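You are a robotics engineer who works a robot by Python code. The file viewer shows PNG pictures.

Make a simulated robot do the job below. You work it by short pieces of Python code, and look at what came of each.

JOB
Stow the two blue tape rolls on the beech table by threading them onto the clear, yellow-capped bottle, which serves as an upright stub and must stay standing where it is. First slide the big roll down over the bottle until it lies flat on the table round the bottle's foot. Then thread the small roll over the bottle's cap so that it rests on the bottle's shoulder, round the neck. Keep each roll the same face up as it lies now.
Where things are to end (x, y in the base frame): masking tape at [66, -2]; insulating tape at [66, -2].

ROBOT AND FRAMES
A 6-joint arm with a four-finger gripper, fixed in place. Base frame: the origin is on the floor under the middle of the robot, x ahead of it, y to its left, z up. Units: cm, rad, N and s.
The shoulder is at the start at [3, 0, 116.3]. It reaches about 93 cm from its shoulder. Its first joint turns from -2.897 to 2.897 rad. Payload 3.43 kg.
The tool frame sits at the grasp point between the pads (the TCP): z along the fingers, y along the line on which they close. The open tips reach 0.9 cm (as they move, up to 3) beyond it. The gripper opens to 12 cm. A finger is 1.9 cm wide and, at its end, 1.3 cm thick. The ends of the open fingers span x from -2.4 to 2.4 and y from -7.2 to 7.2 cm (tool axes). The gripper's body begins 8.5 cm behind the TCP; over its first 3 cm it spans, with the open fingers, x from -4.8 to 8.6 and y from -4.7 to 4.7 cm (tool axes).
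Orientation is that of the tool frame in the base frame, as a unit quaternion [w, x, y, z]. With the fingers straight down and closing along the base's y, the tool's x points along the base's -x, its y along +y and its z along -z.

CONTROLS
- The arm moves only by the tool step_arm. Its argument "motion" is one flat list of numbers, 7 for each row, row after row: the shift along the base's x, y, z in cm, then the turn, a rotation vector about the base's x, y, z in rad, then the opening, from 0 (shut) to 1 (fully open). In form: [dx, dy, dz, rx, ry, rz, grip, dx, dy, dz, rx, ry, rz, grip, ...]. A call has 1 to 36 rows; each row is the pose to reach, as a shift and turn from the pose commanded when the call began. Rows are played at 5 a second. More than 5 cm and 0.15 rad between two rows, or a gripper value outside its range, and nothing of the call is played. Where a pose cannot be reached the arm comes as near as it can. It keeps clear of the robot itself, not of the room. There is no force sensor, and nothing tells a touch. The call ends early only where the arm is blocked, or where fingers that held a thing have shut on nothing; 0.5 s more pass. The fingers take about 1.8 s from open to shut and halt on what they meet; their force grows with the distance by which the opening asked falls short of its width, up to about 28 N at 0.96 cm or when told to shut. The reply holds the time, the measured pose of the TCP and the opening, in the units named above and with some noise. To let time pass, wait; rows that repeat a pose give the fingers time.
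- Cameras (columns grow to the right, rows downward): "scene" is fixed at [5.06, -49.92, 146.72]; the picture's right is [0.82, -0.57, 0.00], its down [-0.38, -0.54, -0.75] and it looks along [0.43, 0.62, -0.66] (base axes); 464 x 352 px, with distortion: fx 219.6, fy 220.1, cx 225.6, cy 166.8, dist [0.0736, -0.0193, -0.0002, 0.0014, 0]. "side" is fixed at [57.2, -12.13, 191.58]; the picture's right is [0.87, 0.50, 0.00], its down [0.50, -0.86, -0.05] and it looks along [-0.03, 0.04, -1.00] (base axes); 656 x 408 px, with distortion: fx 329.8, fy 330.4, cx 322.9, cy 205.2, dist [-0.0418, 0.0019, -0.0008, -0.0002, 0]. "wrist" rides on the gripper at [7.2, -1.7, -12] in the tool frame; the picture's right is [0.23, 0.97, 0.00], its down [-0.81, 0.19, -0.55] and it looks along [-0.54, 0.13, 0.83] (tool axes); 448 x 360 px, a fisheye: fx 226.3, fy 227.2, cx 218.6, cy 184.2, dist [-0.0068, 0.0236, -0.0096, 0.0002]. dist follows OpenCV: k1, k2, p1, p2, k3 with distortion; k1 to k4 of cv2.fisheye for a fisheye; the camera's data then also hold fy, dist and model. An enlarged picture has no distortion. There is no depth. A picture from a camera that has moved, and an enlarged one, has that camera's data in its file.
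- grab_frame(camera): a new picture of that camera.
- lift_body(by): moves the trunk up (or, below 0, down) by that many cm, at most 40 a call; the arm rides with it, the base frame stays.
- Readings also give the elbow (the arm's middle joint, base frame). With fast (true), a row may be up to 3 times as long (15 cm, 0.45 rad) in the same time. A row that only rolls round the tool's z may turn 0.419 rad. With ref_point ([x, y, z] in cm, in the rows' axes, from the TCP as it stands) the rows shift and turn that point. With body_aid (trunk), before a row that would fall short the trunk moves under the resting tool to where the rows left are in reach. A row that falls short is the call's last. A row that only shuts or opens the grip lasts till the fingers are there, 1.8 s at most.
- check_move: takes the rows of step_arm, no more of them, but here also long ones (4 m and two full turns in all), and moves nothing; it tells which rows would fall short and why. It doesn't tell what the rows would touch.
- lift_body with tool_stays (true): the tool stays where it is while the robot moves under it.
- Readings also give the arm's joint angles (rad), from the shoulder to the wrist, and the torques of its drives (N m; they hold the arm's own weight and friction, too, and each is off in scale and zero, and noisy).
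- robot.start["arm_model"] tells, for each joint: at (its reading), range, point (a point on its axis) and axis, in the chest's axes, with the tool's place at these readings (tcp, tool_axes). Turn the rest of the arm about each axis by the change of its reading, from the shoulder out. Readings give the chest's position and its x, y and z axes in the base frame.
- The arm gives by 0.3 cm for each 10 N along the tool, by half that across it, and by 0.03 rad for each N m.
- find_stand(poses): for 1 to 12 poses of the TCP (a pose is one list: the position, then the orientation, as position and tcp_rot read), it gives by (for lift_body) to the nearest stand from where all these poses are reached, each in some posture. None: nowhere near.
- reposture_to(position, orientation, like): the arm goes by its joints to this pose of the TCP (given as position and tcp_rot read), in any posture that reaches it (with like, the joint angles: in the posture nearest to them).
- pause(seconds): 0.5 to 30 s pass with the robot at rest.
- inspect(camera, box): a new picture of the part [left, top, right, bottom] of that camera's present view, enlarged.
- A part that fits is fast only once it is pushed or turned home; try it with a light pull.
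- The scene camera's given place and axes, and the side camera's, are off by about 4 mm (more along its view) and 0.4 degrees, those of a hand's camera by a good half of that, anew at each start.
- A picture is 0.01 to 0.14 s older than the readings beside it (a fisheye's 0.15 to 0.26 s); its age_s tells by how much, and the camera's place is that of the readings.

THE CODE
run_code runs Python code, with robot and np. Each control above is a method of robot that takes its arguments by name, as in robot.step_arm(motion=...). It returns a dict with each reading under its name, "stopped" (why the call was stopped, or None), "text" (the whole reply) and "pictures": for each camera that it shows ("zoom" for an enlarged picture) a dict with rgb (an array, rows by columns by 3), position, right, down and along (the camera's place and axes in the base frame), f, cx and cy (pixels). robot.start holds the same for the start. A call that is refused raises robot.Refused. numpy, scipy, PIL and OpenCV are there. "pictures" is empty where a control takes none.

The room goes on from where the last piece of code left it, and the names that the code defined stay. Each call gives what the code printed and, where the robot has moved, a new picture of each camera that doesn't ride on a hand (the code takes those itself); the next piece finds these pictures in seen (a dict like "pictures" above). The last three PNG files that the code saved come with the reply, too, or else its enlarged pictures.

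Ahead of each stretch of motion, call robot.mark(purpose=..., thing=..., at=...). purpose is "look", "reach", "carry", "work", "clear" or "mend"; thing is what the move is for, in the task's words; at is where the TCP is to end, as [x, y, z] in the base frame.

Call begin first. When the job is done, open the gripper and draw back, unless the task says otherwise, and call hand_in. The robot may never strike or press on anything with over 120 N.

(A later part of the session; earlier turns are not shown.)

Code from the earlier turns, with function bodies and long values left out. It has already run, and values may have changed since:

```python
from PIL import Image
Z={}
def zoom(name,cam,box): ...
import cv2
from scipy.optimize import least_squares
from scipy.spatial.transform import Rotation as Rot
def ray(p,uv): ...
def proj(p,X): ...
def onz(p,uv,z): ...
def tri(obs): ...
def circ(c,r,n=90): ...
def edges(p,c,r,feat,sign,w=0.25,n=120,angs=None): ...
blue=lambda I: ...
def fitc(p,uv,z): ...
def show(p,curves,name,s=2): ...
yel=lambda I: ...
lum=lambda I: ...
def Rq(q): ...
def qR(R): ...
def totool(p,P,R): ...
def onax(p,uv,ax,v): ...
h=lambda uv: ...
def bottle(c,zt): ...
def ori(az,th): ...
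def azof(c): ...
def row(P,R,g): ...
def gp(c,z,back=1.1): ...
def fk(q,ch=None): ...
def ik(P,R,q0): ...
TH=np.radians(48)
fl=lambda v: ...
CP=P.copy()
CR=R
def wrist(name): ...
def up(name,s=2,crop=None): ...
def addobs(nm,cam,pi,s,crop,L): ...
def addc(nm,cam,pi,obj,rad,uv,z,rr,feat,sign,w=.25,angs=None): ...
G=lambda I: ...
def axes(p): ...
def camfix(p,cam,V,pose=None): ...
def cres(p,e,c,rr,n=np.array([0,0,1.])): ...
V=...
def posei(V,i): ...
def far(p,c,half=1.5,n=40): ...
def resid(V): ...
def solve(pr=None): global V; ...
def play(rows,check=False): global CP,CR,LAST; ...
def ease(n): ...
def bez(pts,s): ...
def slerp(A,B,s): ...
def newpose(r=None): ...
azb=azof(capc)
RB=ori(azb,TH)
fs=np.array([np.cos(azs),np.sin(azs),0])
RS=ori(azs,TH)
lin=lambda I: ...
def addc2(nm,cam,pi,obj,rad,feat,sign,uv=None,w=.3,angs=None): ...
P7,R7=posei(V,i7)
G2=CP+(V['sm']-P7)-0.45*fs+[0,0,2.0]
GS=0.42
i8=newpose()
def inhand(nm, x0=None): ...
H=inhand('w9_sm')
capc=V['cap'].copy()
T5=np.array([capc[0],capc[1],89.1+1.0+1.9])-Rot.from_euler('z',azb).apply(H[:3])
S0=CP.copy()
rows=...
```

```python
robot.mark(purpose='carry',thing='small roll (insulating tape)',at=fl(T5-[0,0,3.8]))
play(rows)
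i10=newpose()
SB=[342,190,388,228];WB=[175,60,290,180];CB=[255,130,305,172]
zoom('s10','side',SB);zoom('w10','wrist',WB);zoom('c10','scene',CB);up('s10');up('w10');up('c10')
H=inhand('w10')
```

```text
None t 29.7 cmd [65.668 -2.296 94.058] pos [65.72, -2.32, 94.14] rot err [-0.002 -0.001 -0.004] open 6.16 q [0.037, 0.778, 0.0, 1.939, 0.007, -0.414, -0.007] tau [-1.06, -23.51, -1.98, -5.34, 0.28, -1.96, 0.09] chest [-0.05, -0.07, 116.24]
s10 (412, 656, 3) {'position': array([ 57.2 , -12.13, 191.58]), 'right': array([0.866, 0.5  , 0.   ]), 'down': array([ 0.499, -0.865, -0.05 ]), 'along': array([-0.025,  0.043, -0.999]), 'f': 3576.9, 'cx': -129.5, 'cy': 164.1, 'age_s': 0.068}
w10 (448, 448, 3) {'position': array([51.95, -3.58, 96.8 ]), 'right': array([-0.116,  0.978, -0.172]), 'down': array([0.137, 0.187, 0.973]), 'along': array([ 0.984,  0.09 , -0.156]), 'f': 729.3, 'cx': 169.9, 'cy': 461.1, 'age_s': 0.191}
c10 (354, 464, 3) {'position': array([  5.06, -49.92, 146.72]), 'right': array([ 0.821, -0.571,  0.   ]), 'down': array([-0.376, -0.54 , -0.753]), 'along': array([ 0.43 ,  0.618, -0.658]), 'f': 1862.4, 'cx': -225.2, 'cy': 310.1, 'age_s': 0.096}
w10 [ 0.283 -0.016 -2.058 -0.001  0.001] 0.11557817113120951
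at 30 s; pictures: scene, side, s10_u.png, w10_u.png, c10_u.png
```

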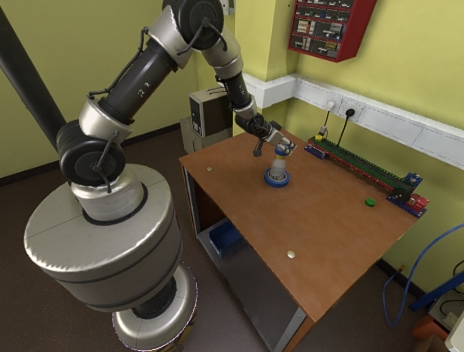

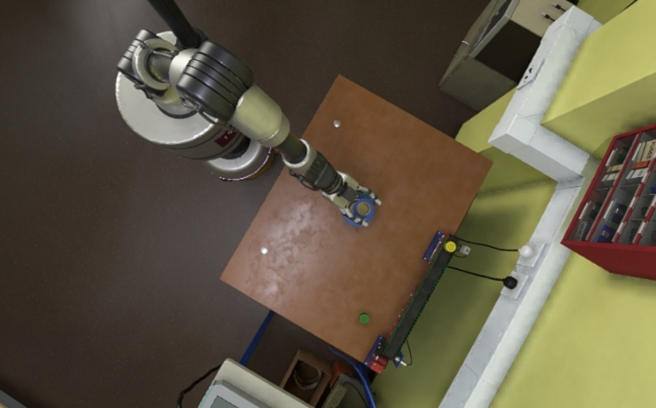

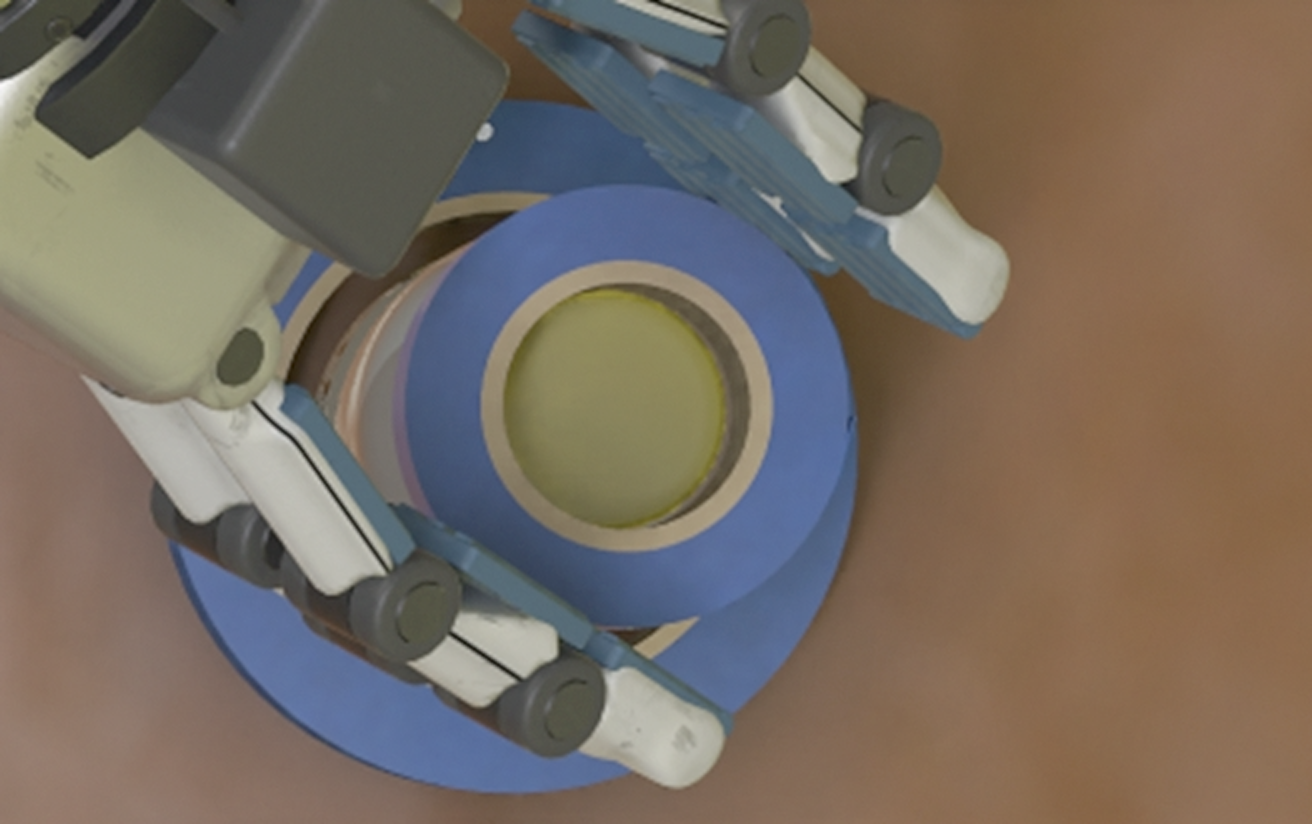

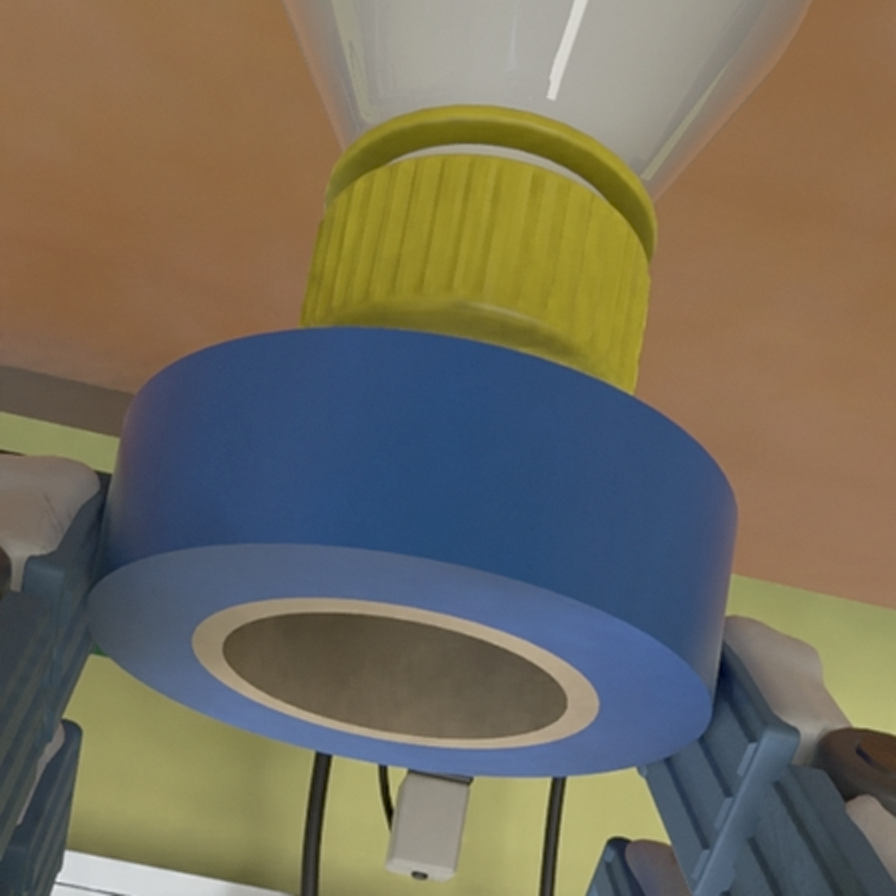

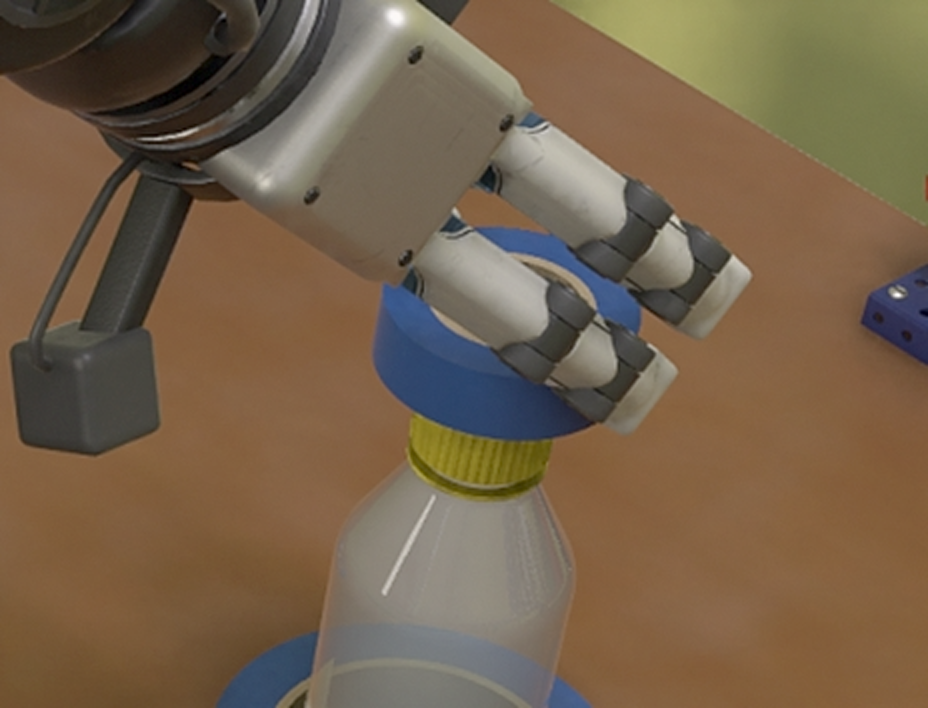

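```python
ylin=lambda I:(I[...,1]/255)**2.2-(I[...,2]/255)**2.2
def capfit(nm,c0,zt=89.07):
    p=camfix(Z[nm],'side',V);c=np.array([c0[0],c0[1],zt-.1]);c2=c-[0,0,1.75]
    e1=edges(p,c,1.74,yel,-1,w=.15,angs=far(p,c,1.45,60));e2=edges(p,c2,1.76,yel,-1,w=.09,angs=far(p,c,1.45,60)+np.pi)
    A=onz(p,e1,c[2])[:,:2];B=onz(p,e2,c2[2])[:,:2]
    print(' far',fitc(p,e1,c[2]),'near',fitc(p,e2,c2[2]))
    P=np.r_[A,B];s=least_squares(lambda x:np.hypot(*(P-x[:2]).T)-x[2],[*c[:2],1.74],loss='soft_l1',f_scale=.02);return s.x
for nm in('s_bot2','s_bot','s6_b','s5_g'): print(nm,capfit(nm,capc))
CAP=capfit('s_bot2',capc)[:2]
def rollside(nm,z,c0=None):
    p=camfix(Z[nm],'side',V);c=np.array([*(CAP if c0 is None else c0),z])
    for w in(.3,.12):
        x,res,n=fitc(p,edges(p,c,2.036,blue,1,w=w),z);c[:2]=x[:2]
    print(nm,'roll',x,res,n,'roll-cap',x[:2]-CAP);return x
rollside('s10',92.03)
# wrist: ring silhouette in the levelled tool frame
def ringwrist(nm,H,gap):
    p=camfix(Z[nm],'wrist',V,(np.zeros(3),ori(0,TH)));c=np.array([H[0],H[1],H[2]-1.9-gap-1.9])
    rr=1.75
    for w in(.35,.12):
        e=edges(p,c,rr,yel,-1,w=w,angs=np.pi+.08+np.linspace(-1.4,1.4,60));x,res,n=fitc(p,e,c[2]);c[:2]=x[:2];rr=x[2]
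    print(x,res,n)
    for R in(1.72,1.74,1.76):
        C=p['position']+(c-p['position'])*R/rr;print('R',R,'roll top - ring',H[:3]-C)
ringwrist('w10',H,1.0)
```

```text
far (array([65.943, -2.333,  1.741]), np.float64(0.0041373821071659656), 60) near (array([65.934, -2.343,  1.743]), np.float64(0.00344941816665445), 60)
s_bot2 [65.938 -2.339  1.747]
 far (array([65.936, -2.335,  1.744]), np.float64(0.00419107964238874), 60) near (array([65.926, -2.356,  1.736]), np.float64(0.007026155525532984), 60)
s_bot [65.934 -2.341  1.747]
 far (array([65.937, -2.334,  1.743]), np.float64(0.0035195747305953873), 60) near (array([65.913, -2.37 ,  1.725]), np.float64(0.00782815676684323), 60)
s6_b [65.933 -2.343  1.748]
 far (array([65.915, -2.356,  1.754]), np.float64(0.004517883533895706), 60) near (array([65.916, -2.391,  1.714]), np.float64(0.011658439557225564), 60)
s5_g [65.931 -2.354  1.743]
 far (array([65.943, -2.333,  1.741]), np.float64(0.0041373821071659656), 60) near (array([65.934, -2.343,  1.743]), np.float64(0.00344941816665445), 60)
s10 roll [65.914 -2.399  2.033] 0.003026470766295253 120 roll-cap [-0.024 -0.06 ]
[-0.155  0.065  1.678] 0.0040669281614515995 54
R 1.72 roll top - ring [ 0.104 -0.13   5.037]
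R 1.74 roll top - ring [-0.055 -0.154  5.15 ]
R 1.76 roll top - ring [-0.215 -0.177  5.263]
at 30 s; pictures: none, as the robot has not moved
```

```python
def rect(nm,H,name,f=1500,W=900,Hh=1000,pitch=0.42):
    # upright virtual view aimed at the roll's axis
    p=camfix(Z[nm],'wrist',V,(np.zeros(3),ori(0,TH)));d=H[:3]-p['position'];a=np.arctan2(d[1],d[0]);D=np.hypot(d[0],d[1])
    fw=np.array([np.cos(a),np.sin(a),0]);rt=np.array([np.sin(a),-np.cos(a),0])
    u,v=np.meshgrid((np.arange(W)-W/2)/100,(np.arange(Hh)-150)/100)
    X=H[:3]+u[...,None]*rt+v[...,None]*np.array([0,0,-1.])
    uv=proj(p,X.reshape(-1,3)).reshape(Hh,W,2).astype(np.float32)
    I=cv2.remap(p['rgb'],uv[...,0],uv[...,1],cv2.INTER_CUBIC);J=I.copy()
    for x in(450-175,450,450+175): J[::6,x]=[255,0,0]
    Image.fromarray(J).save(name+'.png');return I.astype(float),D
I,D=rect('w10',H,'o1')
def lr(F,v,a,b,w=25):
    g=np.gradient(cv2.GaussianBlur(F,(0,0),1.5)[v-3:v+4].mean(0))
    l=a-w+np.argmax(g[a-w:a+w]);r=b-w+np.argmin(g[b-w:b+w]);return v,(l+r)/2-450,(r-l)/2
for v in range(190,370,30): print('roll',lr(blue(I),v,135,765))
for v in range(490,690,15): print('cap',lr(yel(I),v,265,615))
p=camfix(Z['s10'],'side',V)
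show(p,[circ([*CAP,88.97],1.74,40),circ([65.914,-2.399,92.03],1.735,40),circ([65.914,-2.399,90.13],1.735,40)],'o2',3)
Image.open('o2.png').crop((600,280,1300,940)).save('o2.png')
```

```text
roll (190, np.float64(-1.0), np.float64(315.0))
roll (220, np.float64(6.5), np.float64(297.5))
roll (250, np.float64(0.5), np.float64(302.5))
roll (280, np.float64(11.5), np.float64(327.5))
roll (310, np.float64(8.0), np.float64(325.0))
roll (340, np.float64(0.0), np.float64(317.0))
cap (490, np.float64(6.0), np.float64(176.0))
cap (505, np.float64(-26.0), np.float64(166.0))
cap (520, np.float64(-15.5), np.float64(177.5))
cap (535, np.float64(-15.0), np.float64(177.0))
cap (550, np.float64(-15.0), np.float64(177.0))
cap (565, np.float64(-15.0), np.float64(177.0))
cap (580, np.float64(-15.5), np.float64(177.5))
cap (595, np.float64(-15.0), np.float64(177.0))
cap (610, np.float64(-15.5), np.float64(176.5))
cap (625, np.float64(-15.5), np.float64(175.5))
cap (640, np.float64(-15.0), np.float64(172.0))
cap (655, np.float64(-13.0), np.float64(171.0))
cap (670, np.float64(-6.0), np.float64(167.0))
cap (685, np.float64(-15.5), np.float64(174.5))
at 30 s; pictures: o1.png, o2.png
```

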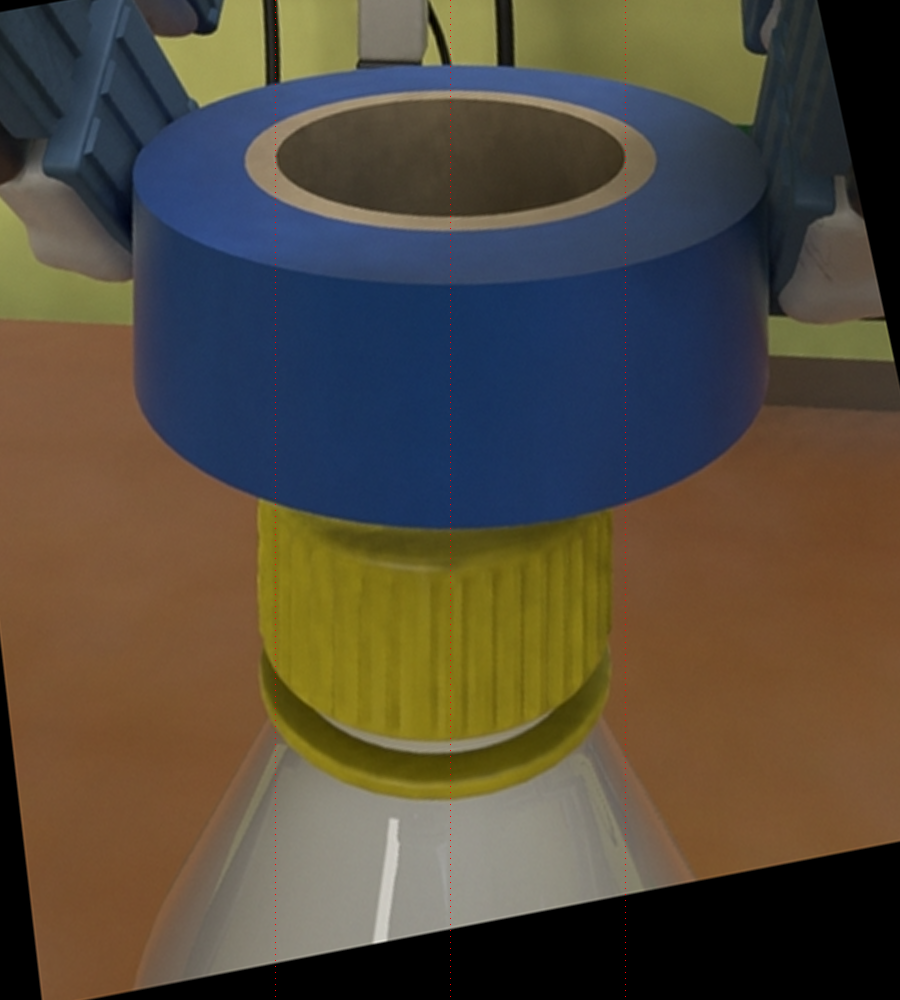

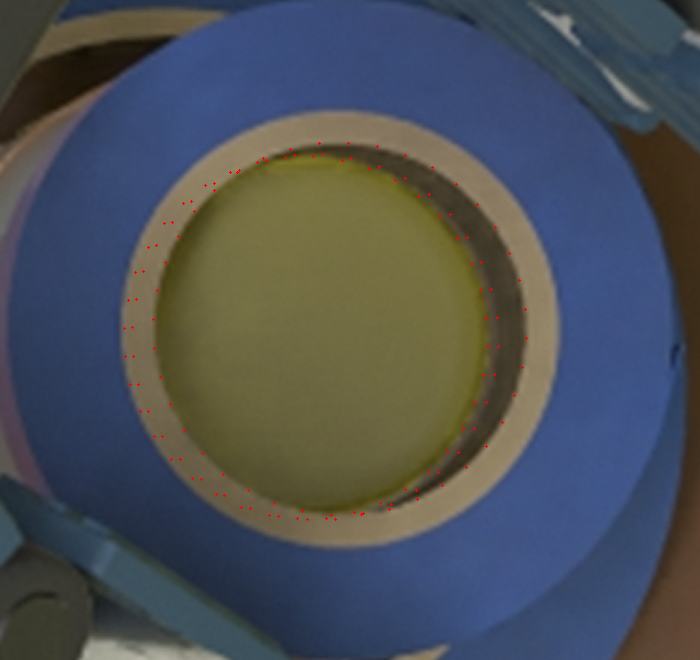

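```python
def bigref(nm,angs):
    p=camfix(Z[nm],'side',V);c=np.array([*CAP,76.38])
    e=edges(p,c,5.6,blue,-1,w=.3,angs=angs);return onz(p,e,76.38)[:,:2],e
angs=np.radians(np.r_[np.linspace(-75,-62,8),np.linspace(-20,15,20),np.linspace(110,120,6)])
A,e=bigref('s6_b',angs);B,e2=bigref('s10',angs)
for P in(A,B):
    s=least_squares(lambda x:np.hypot(*(P-x[:2]).T)-x[2],[*CAP,5.6],loss='soft_l1',f_scale=.01);print(s.x,len(P),np.median(abs(s.fun)))
p=camfix(Z['s10'],'side',V)
e=edges(p,np.array([*CAP,88.97]),1.74,yel,-1,w=.12,angs=np.radians(np.linspace(-55,30,30)));P=onz(p,e,88.97)[:,:2]
s=least_squares(lambda x:np.hypot(*(P-x[:2]).T)-1.742,CAP,loss='soft_l1',f_scale=.01);print('cap in s10',s.x,np.median(abs(s.fun)))
for k,b in enumerate([[330,180,390,240],[345,197,375,222],SB,[340,188,390,230]]):
    r=robot.inspect(camera='side',box=b);Z['tmp']=r['pictures']['zoom'];rollside('tmp',92.1)
```

```text
[65.983 -2.387  5.607] 34 0.004823294063268868
[65.984 -2.374  5.595] 34 0.003781893895697497
cap in s10 [65.939 -2.311] 0.0063408352125113865
tmp roll [65.91  -2.415  2.037] 0.004558062160164411 120 roll-cap [-0.028 -0.076]
tmp roll [65.914 -2.413  2.033] 0.0021642547693643266 120 roll-cap [-0.024 -0.074]
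tmp roll [65.907 -2.406  2.032] 0.0037377082314429266 120 roll-cap [-0.03  -0.067]
tmp roll [65.912 -2.415  2.036] 0.00394382909496116 120 roll-cap [-0.026 -0.076]
at 30 s; pictures: 083_zoom.png, 084_zoom.png, 085_zoom.png
```

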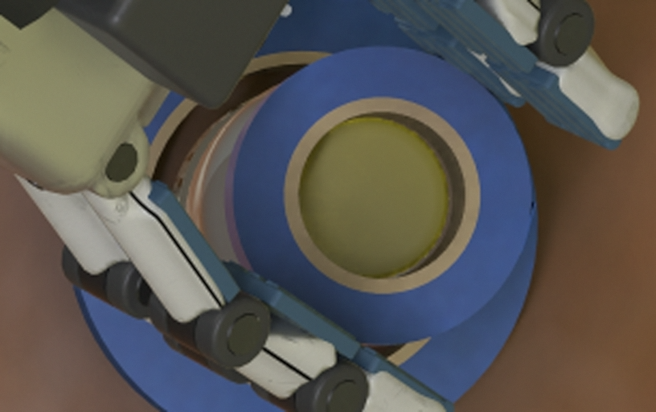

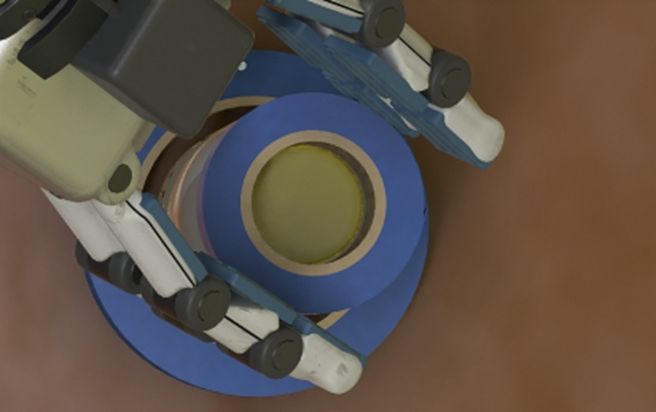

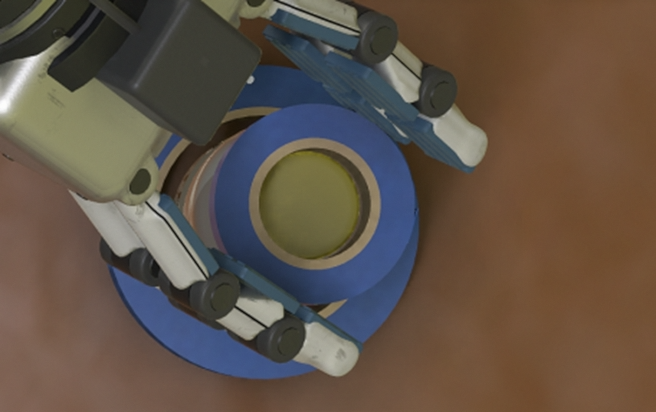

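```python
def look(k,zroll=None):
    global H
    for nm,cam,b in(('s%d'%k,'side',SB),('w%d'%k,'wrist',WB),('c%d'%k,'scene',[255,138,305,190])):
        Z[nm]=robot.inspect(camera=cam,box=b)['pictures']['zoom']
    H=inhand('w%d'%k);rollside('s%d'%k,zroll or CP[2]+H[2]+.05)
    up('s%d'%k);up('c%d'%k);I,D=rect('w%d'%k,H,'o1');return I
S0=CP.copy();d=np.array([.03,.06,-.85])
play([(S0+d*s,RB,GS) for s in(.35,.8,.98,1)])
I=look(11)
for v in range(490,620,15): print('cap',lr(yel(I),v,275,625))
```

```text
None t 30.8 cmd [65.698 -2.236 93.208] pos [65.64, -2.3, 93.05] rot err [-0.003 -0.001 -0.002] open 6.16 q [0.035, 0.803, 0.0, 1.932, 0.01, -0.431, -0.007] tau [-1.35, -23.81, -2.24, -5.21, 0.36, -1.84, 0.06] chest [-0.05, -0.08, 116.24]
w11 [ 0.284 -0.016 -2.058 -0.     0.001] 0.1230910779840636
s11 roll [65.979 -2.317  2.031] 0.0036748061629219286 120 roll-cap [0.041 0.022]
cap (490, np.float64(9.0), np.float64(164.0))
cap (505, np.float64(0.0), np.float64(178.0))
cap (520, np.float64(0.0), np.float64(177.0))
cap (535, np.float64(-1.0), np.float64(175.0))
cap (550, np.float64(1.0), np.float64(172.0))
cap (565, np.float64(-1.0), np.float64(163.0))
cap (580, np.float64(12.5), np.float64(164.5))
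cap (595, np.float64(-0.5), np.float64(174.5))
cap (610, np.float64(-0.5), np.float64(168.5))
at 31 s; pictures: scene, side, s11_u.png, c11_u.png, o1.png
```

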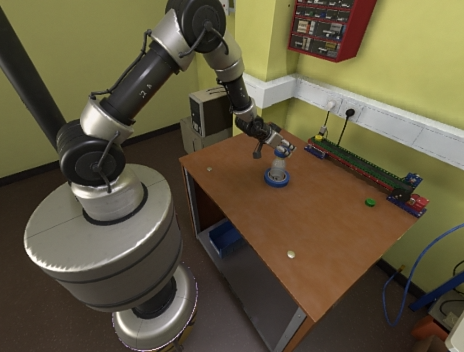

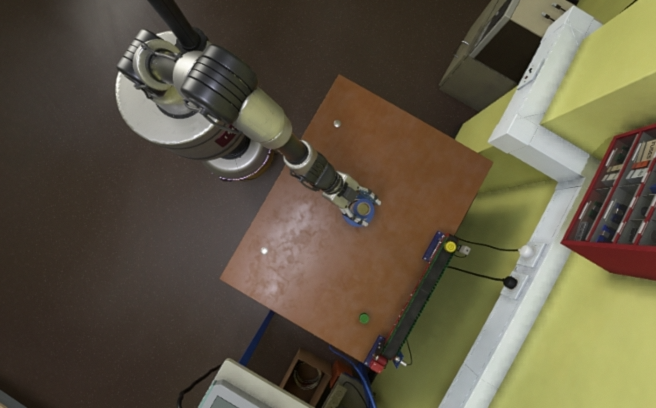

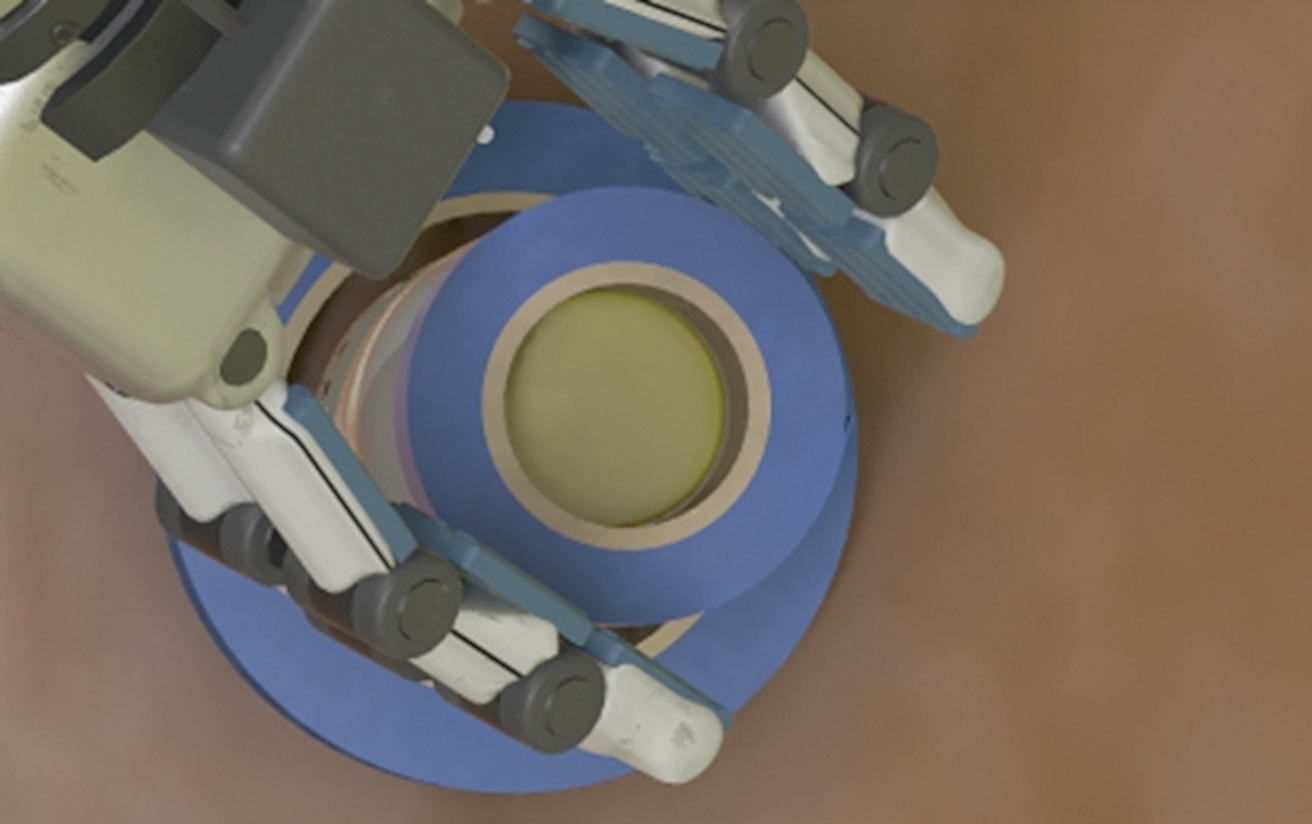

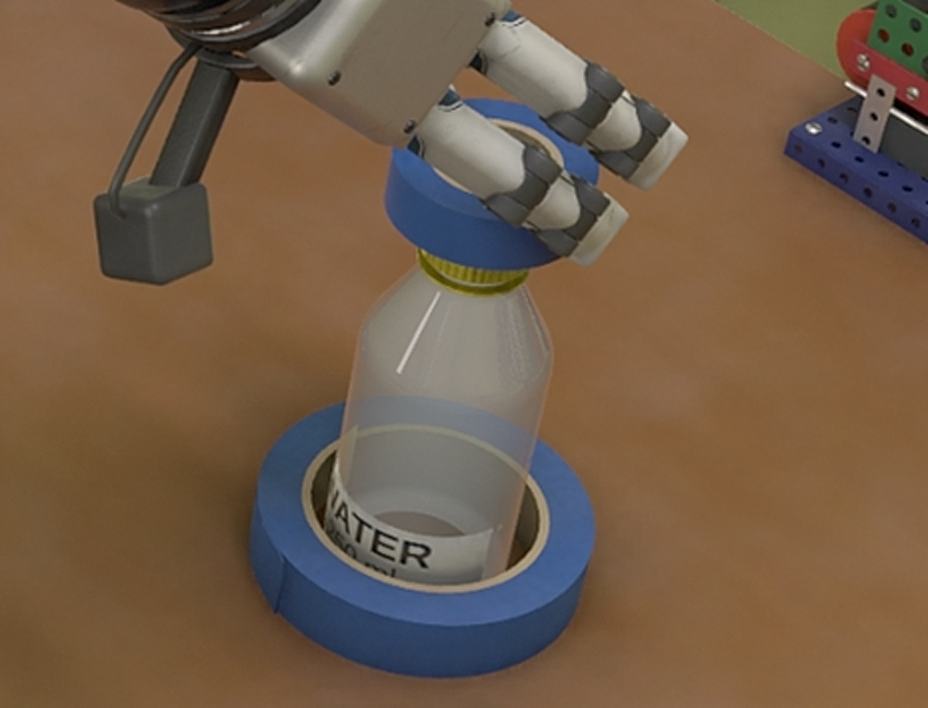

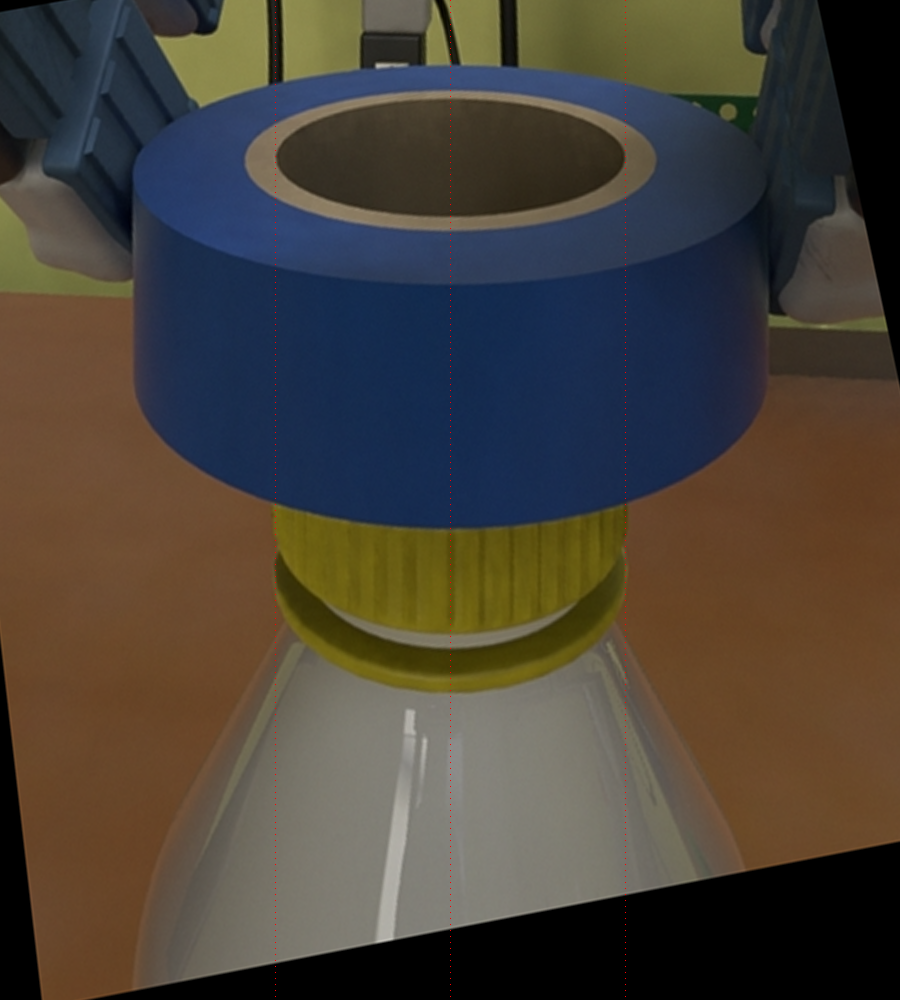

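```python
def ringv(I):
    F=cv2.GaussianBlur(yel(I),(0,0),1.5)[:,430:470].mean(1);g=np.gradient(F);idx=np.where(F[480:850]>0.6*F[480:850].max())[0];v=480+idx[-1]
    return v,(4.75+(v-150)/100)*(14.1-1.72)/14.1-4.75
print('before',ringv(I))
S0=CP.copy();d=np.array([-.035,-.01,0])
robot.mark(purpose='carry',thing='small roll (insulating tape)',at=fl(S0+d-[0,0,3.0]))
play([(S0+d+[0,0,-z],RB,GS) for z in(.08,.2,.33,.46,.56,.58)])
I=look(12);print('after',ringv(I))
```

```text
before (np.int64(691), np.float64(4.170624113475176))
None t 32.3 cmd [65.663 -2.246 92.628] pos [65.76, -2.28, 93.01] rot err [-0.005 -0.001 -0.005] open 6.16 q [0.035, 0.808, 0.0, 1.93, 0.016, -0.435, -0.014] tau [-1.56, -18.73, -2.13, -3.53, 0.28, -0.63, 0.17] chest [-0.08, -0.06, 116.32]
w12 [ 0.285 -0.016 -2.058  0.001  0.001] 0.09868429193285175
s12 roll [65.977 -2.326  2.04 ] 0.0038710687879643935 120 roll-cap [0.039 0.013]
after (np.int64(668), np.float64(3.96868085106383))
at 32 s; pictures: scene, side, s12_u.png, c12_u.png, o1.png
```

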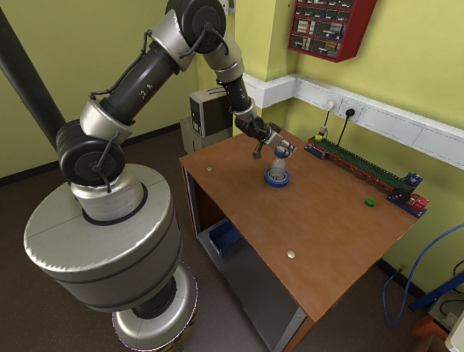

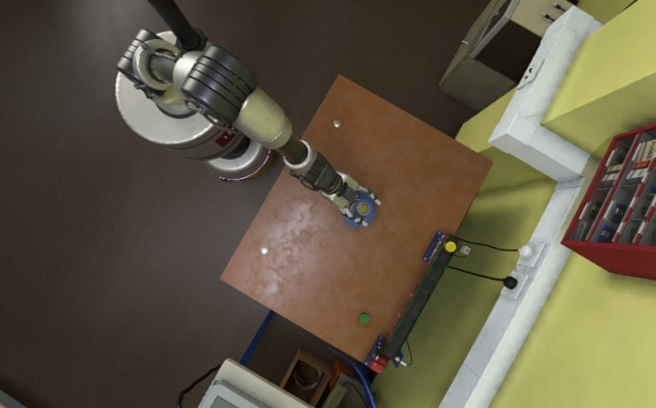

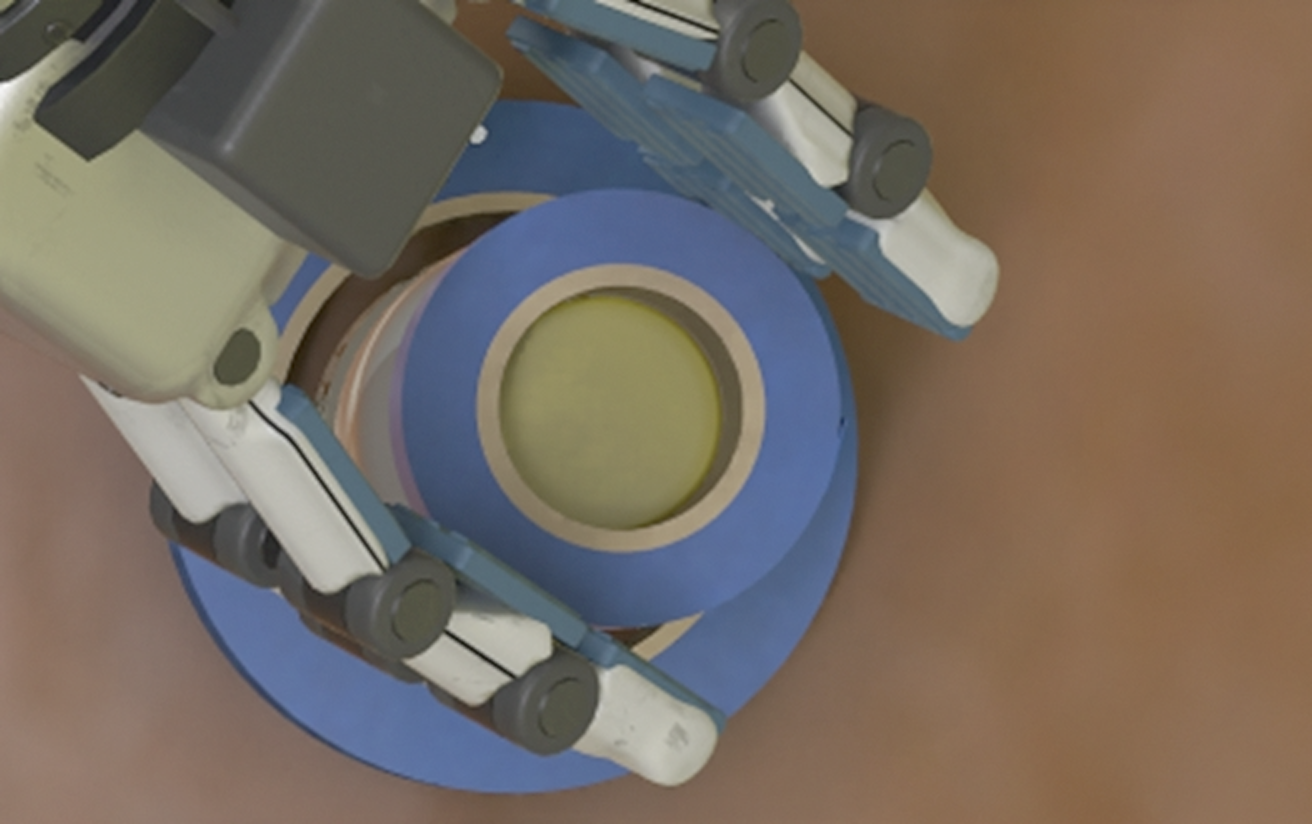

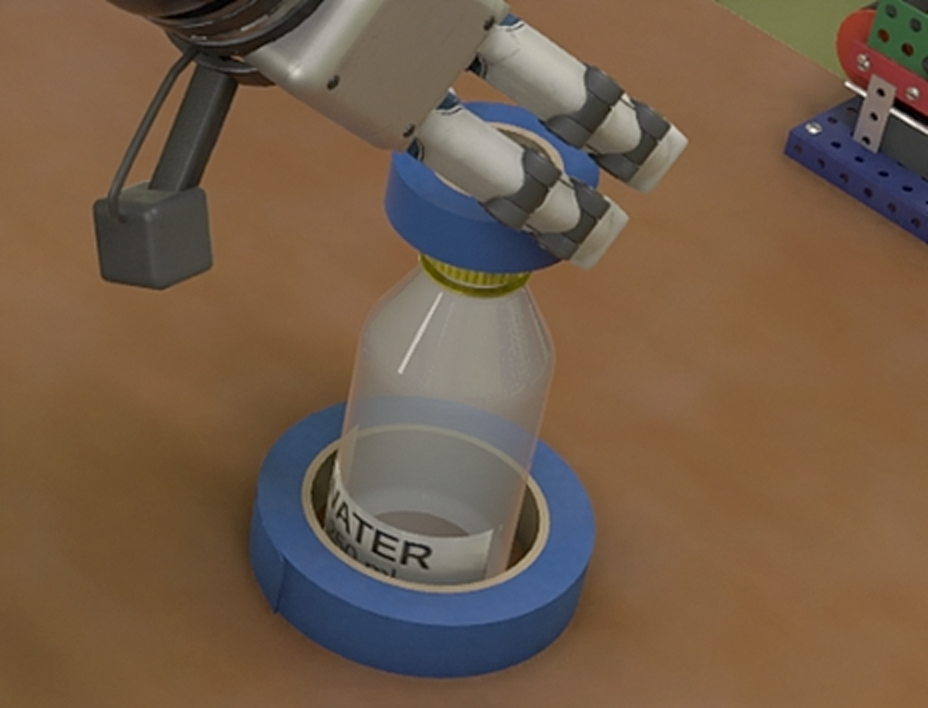

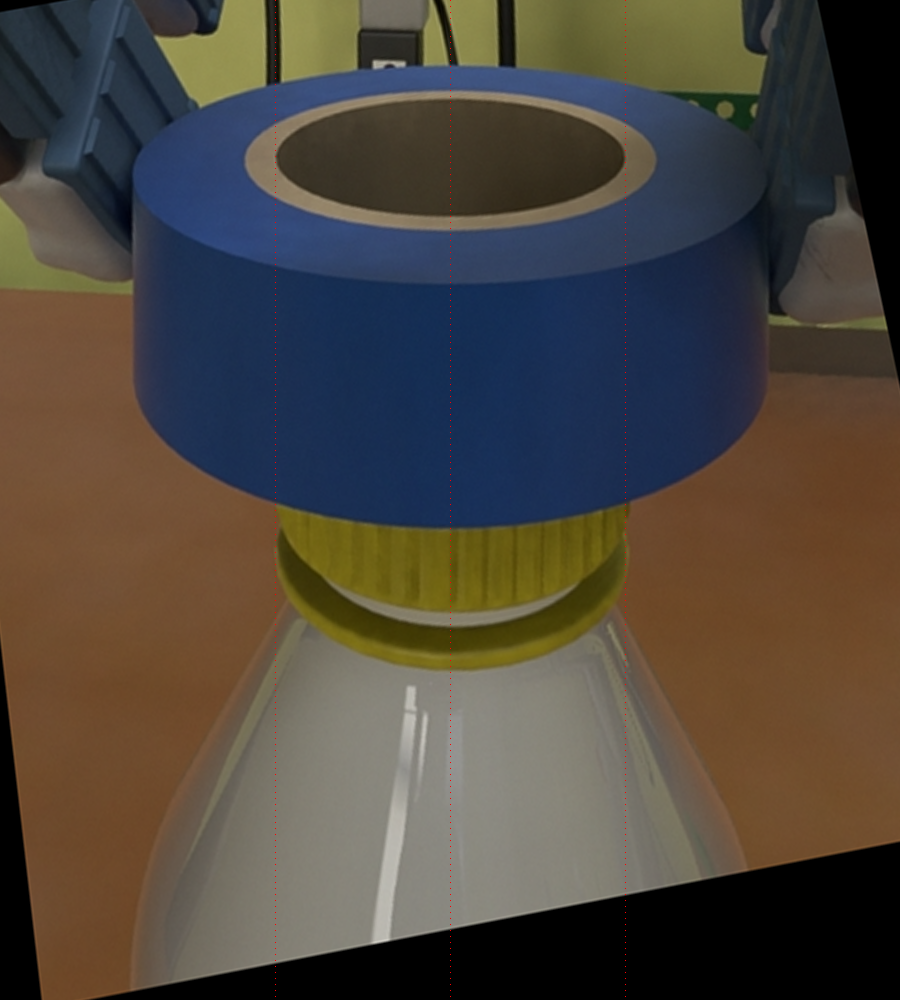

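```python
RZ=Rot.from_euler('z',azb);Bl=np.array([.284,-.016,-3.958])
CC=np.array([65.661,-2.246,93.02])+RZ.apply(Bl)
def rp(cx,cy,hh,al=0,be=0,tw=0):
    Q=RZ*Rot.from_rotvec([be,al,0])*Rot.from_euler('z',tw)
    return (CC+RZ.apply([cx,cy,hh])-Q.apply(Bl),Q*ori(0,TH),GS)
robot.mark(purpose='work',thing='small roll (insulating tape)',at=fl(rp(0,0,-2.8)[0]))
play([rp(0,0,0),rp(0.02,0,.25,.02),rp(.12,0,.36,.08),rp(.15,0,.32,.12),rp(.15,0,.16,.12),rp(.13,0,.07,.12),rp(.04,0,.06,.12),rp(-.035,0,.06,.12),rp(-.04,0,.06,.12)])
def rect(nm,H,name,al=0,W=900,Hh=1000):
    p=camfix(Z[nm],'wrist',V,(np.zeros(3),ori(0,TH)));d=H[:3]-p['position'];a=np.arctan2(d[1],d[0]);D=np.hypot(d[0],d[1])
    rt=np.array([np.sin(a),-np.cos(a),0])
    u,v=np.meshgrid((np.arange(W)-W/2)/100,(np.arange(Hh)-150)/100)
    X=H[:3]+u[...,None]*rt+v[...,None]*np.array([0,0,-1.])
    uv=proj(p,X.reshape(-1,3)).reshape(Hh,W,2).astype(np.float32)
    I=cv2.remap(p['rgb'],uv[...,0],uv[...,1],cv2.INTER_CUBIC);J=I.copy()
    for x in(450-175,450,450+175): J[::6,x]=[255,0,0]
    Image.fromarray(J).save(name+'.png');return I.astype(float),D
I=look(13,91.05);print(ringv(I))
def ring2(nm,al,hh):
    # cap ring relative to the bore's lower centre, levelled frame
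    Q=Rot.from_rotvec([0,al,0]);p=camfix(Z[nm],'wrist',V,(-Q.apply(Bl),Q*ori(0,TH)));c=np.array([0,0,-hh-2.02]);rr=1.74
    for w in(.3,.1):
        e=edges(p,c,rr,yel,-1,w=w,angs=np.pi+.13+np.linspace(-1.3,1.3,60));x,res,n=fitc(p,e,c[2]);c[:2]=x[:2];rr=x[2]
    print(nm,x,res,n,'ring at',p['position']+(c-p['position'])*1.735/rr)
ring2('w11',0,.2);ring2('w12',0,0);ring2('w13',.12,.06)
def shift(a,b,box):
    A,B=[cv2.cvtColor(Z[n]['rgb'],cv2.COLOR_RGB2GRAY).astype(np.float32)[box[1]:box[3],box[0]:box[2]] for n in(a,b)]
    _,M=cv2.findTransformECC(A,B,np.eye(2,3,dtype=np.float32),cv2.MOTION_TRANSLATION);return M[:,2]*100/Z[a]['f']
for k in('c12','c13'): print(k,'shoulder',shift('c11',k,[170,152,285,195]),'label',shift('c11',k,[172,255,225,285]))
```

```text
None t 34.4 cmd [66.097 -2.262 93.086] pos [65.99, -2.44, 93.12] rot err [-0.001 -0.004 -0.002] open 6.16 q [0.037, 0.791, 0.0, 1.848, 0.012, -0.218, -0.01] tau [-1.28, -24.82, -2.3, -5.48, 0.26, -1.78, 0.1] chest [0.03, -0.03, 116.17]
w13 [ 0.288 -0.017 -2.057  0.004  0.001] 0.11594315231873199
s13 roll [66.114 -2.387  2.015] 0.014302335506527708 120 roll-cap [ 0.176 -0.048]
(np.int64(675), np.float64(4.030141843971631))
w11 [-0.054 -0.005  1.736] 0.004437479600007843 60 ring at [-0.064 -0.007 -2.213]
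w12 [-0.061 -0.036  1.73 ] 0.004871157819077987 60 ring at [-0.02  -0.03  -2.046]
w13 [-0.038  0.005  1.735] 0.0028299086548503327 60 ring at [-0.035  0.006 -2.082]
c12 shoulder [0.045 0.037] label [0.019 0.014]
c13 shoulder [-0.01   0.011] label [0.005 0.008]
at 34 s; pictures: scene, side, s13_u.png, c13_u.png, o1.png
```

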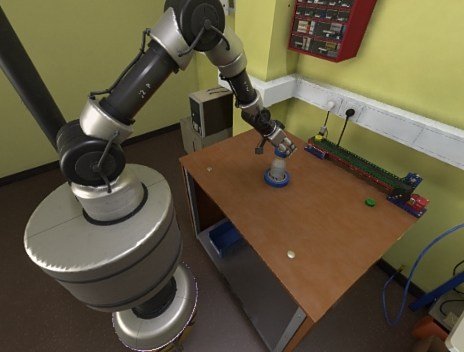

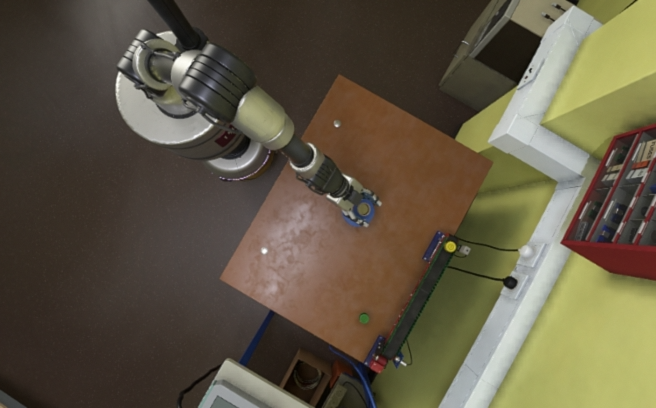

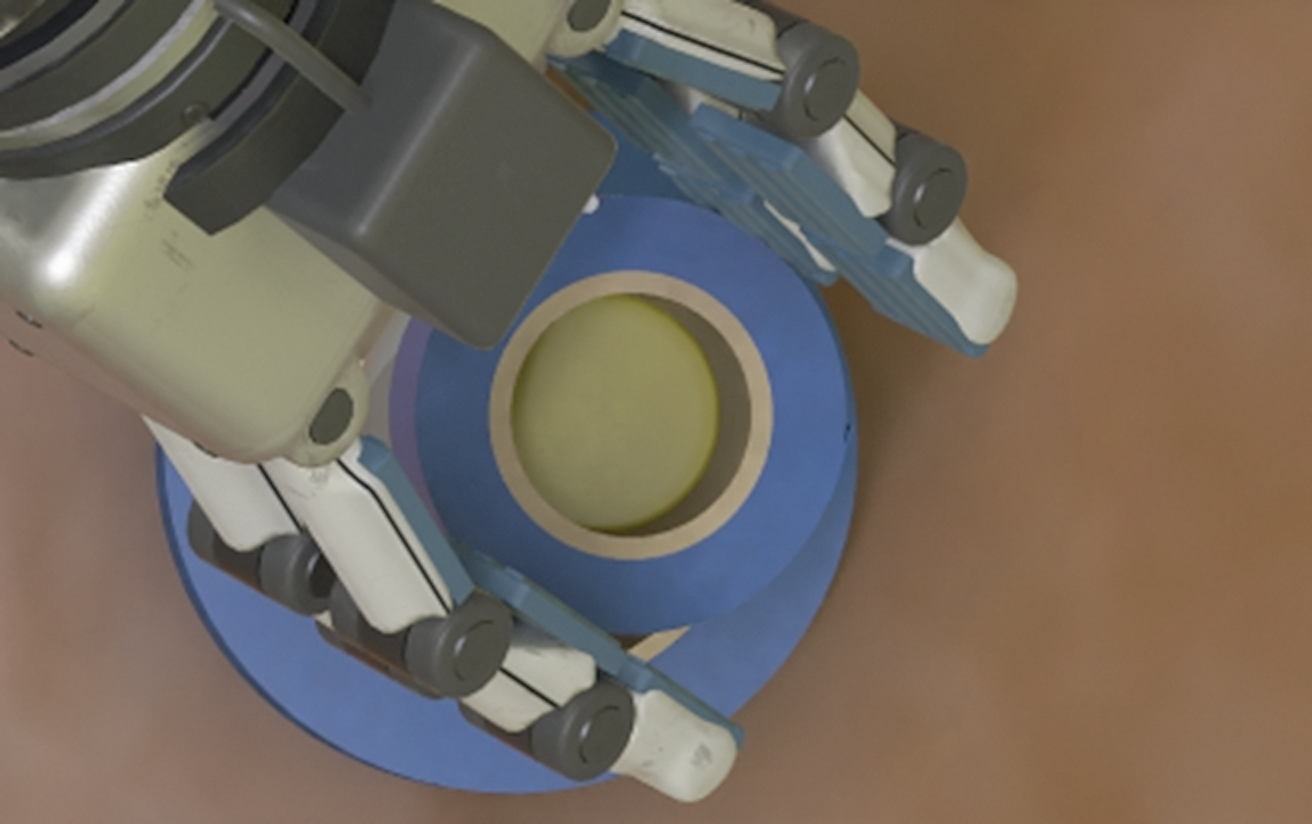

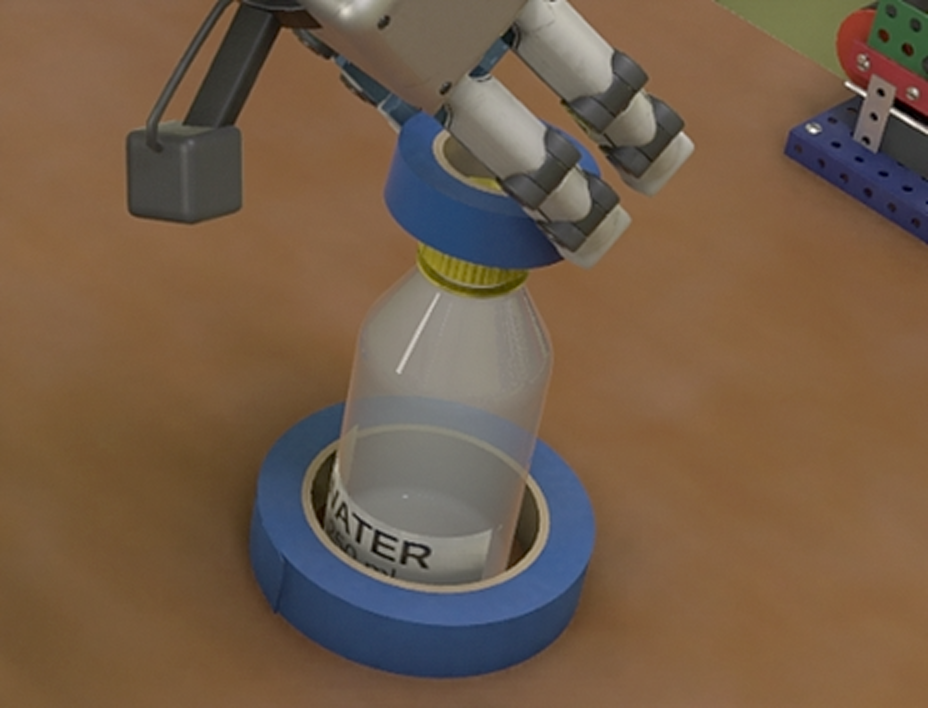

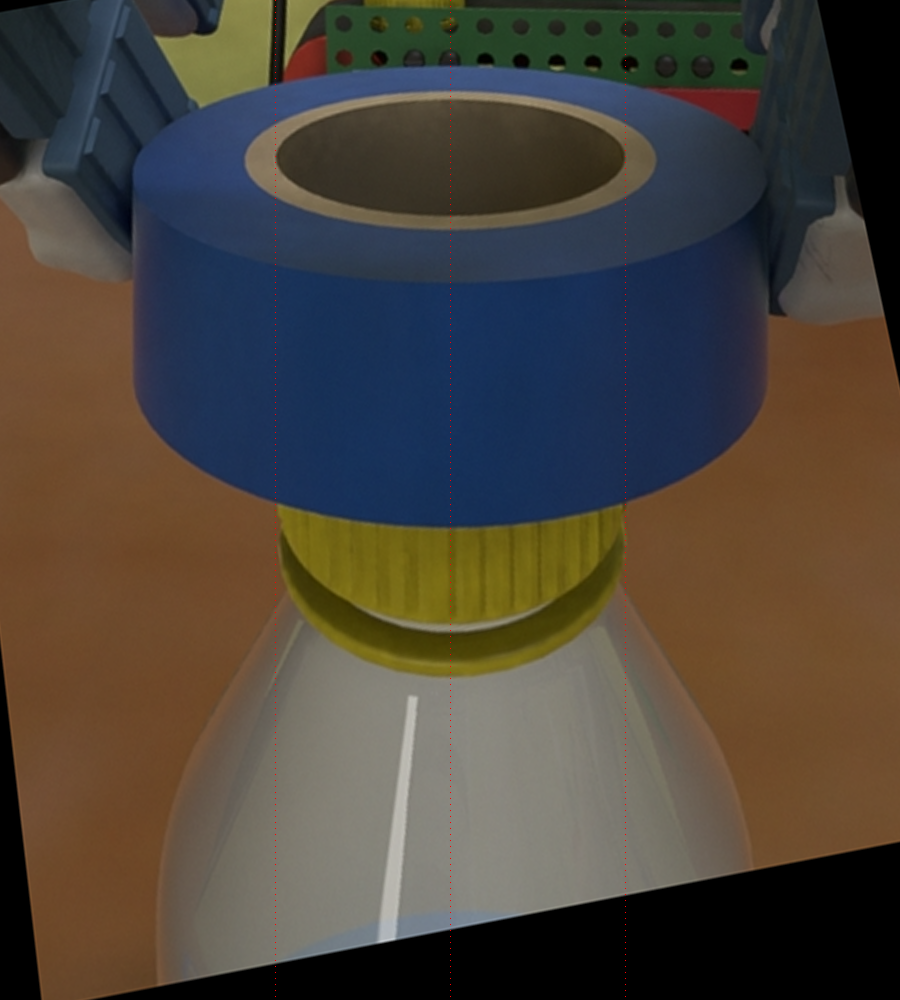

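```python
rows=[]
for al,cx,ex in[(.11,-.06,0),(.09,-.07,.01),(.07,-.07,.02),(.05,-.07,.03),(.03,-.06,.04),(.012,-.05,.06),(0,-.04,.11),(0,-.02,.18),(0,-.01,.2)]:
    rows.append(rp(cx,0,.06-1.735*(.12-al)-ex,al))
play(rows)
I=look(14,90.9);print(ringv(I));ring2('w14',0,-.1)
print('shoulder',shift('c11','c14',[170,152,285,195]),'label',shift('c11','c14',[172,255,225,285]))
```

```text
None t 36.4 cmd [65.651 -2.246 92.672] pos [65.68, -2.25, 92.57] rot err [ 0.001 -0.001 -0.   ] open 6.16 q [0.033, 0.815, 0.0, 1.932, 0.01, -0.445, -0.007] tau [-0.46, -23.65, -2.07, -5.39, 0.17, -1.91, 0.16] chest [0.05, -0.04, 116.17]
w14 [ 0.292 -0.016 -2.059  0.004  0.001] 0.12392743467854074
s14 roll [65.899 -2.265  2.026] 0.002640721872676277 120 roll-cap [-0.039  0.073]
(np.int64(631), np.float64(3.6438156028368773))
w14 [0.307 0.029 1.77 ] 0.0034555045681462504 60 ring at [ 0.025 -0.009 -1.75 ]
shoulder [-0.046 -0.037] label [-0.009 -0.024]
at 36 s; pictures: scene, side, s14_u.png, c14_u.png, o1.png
```

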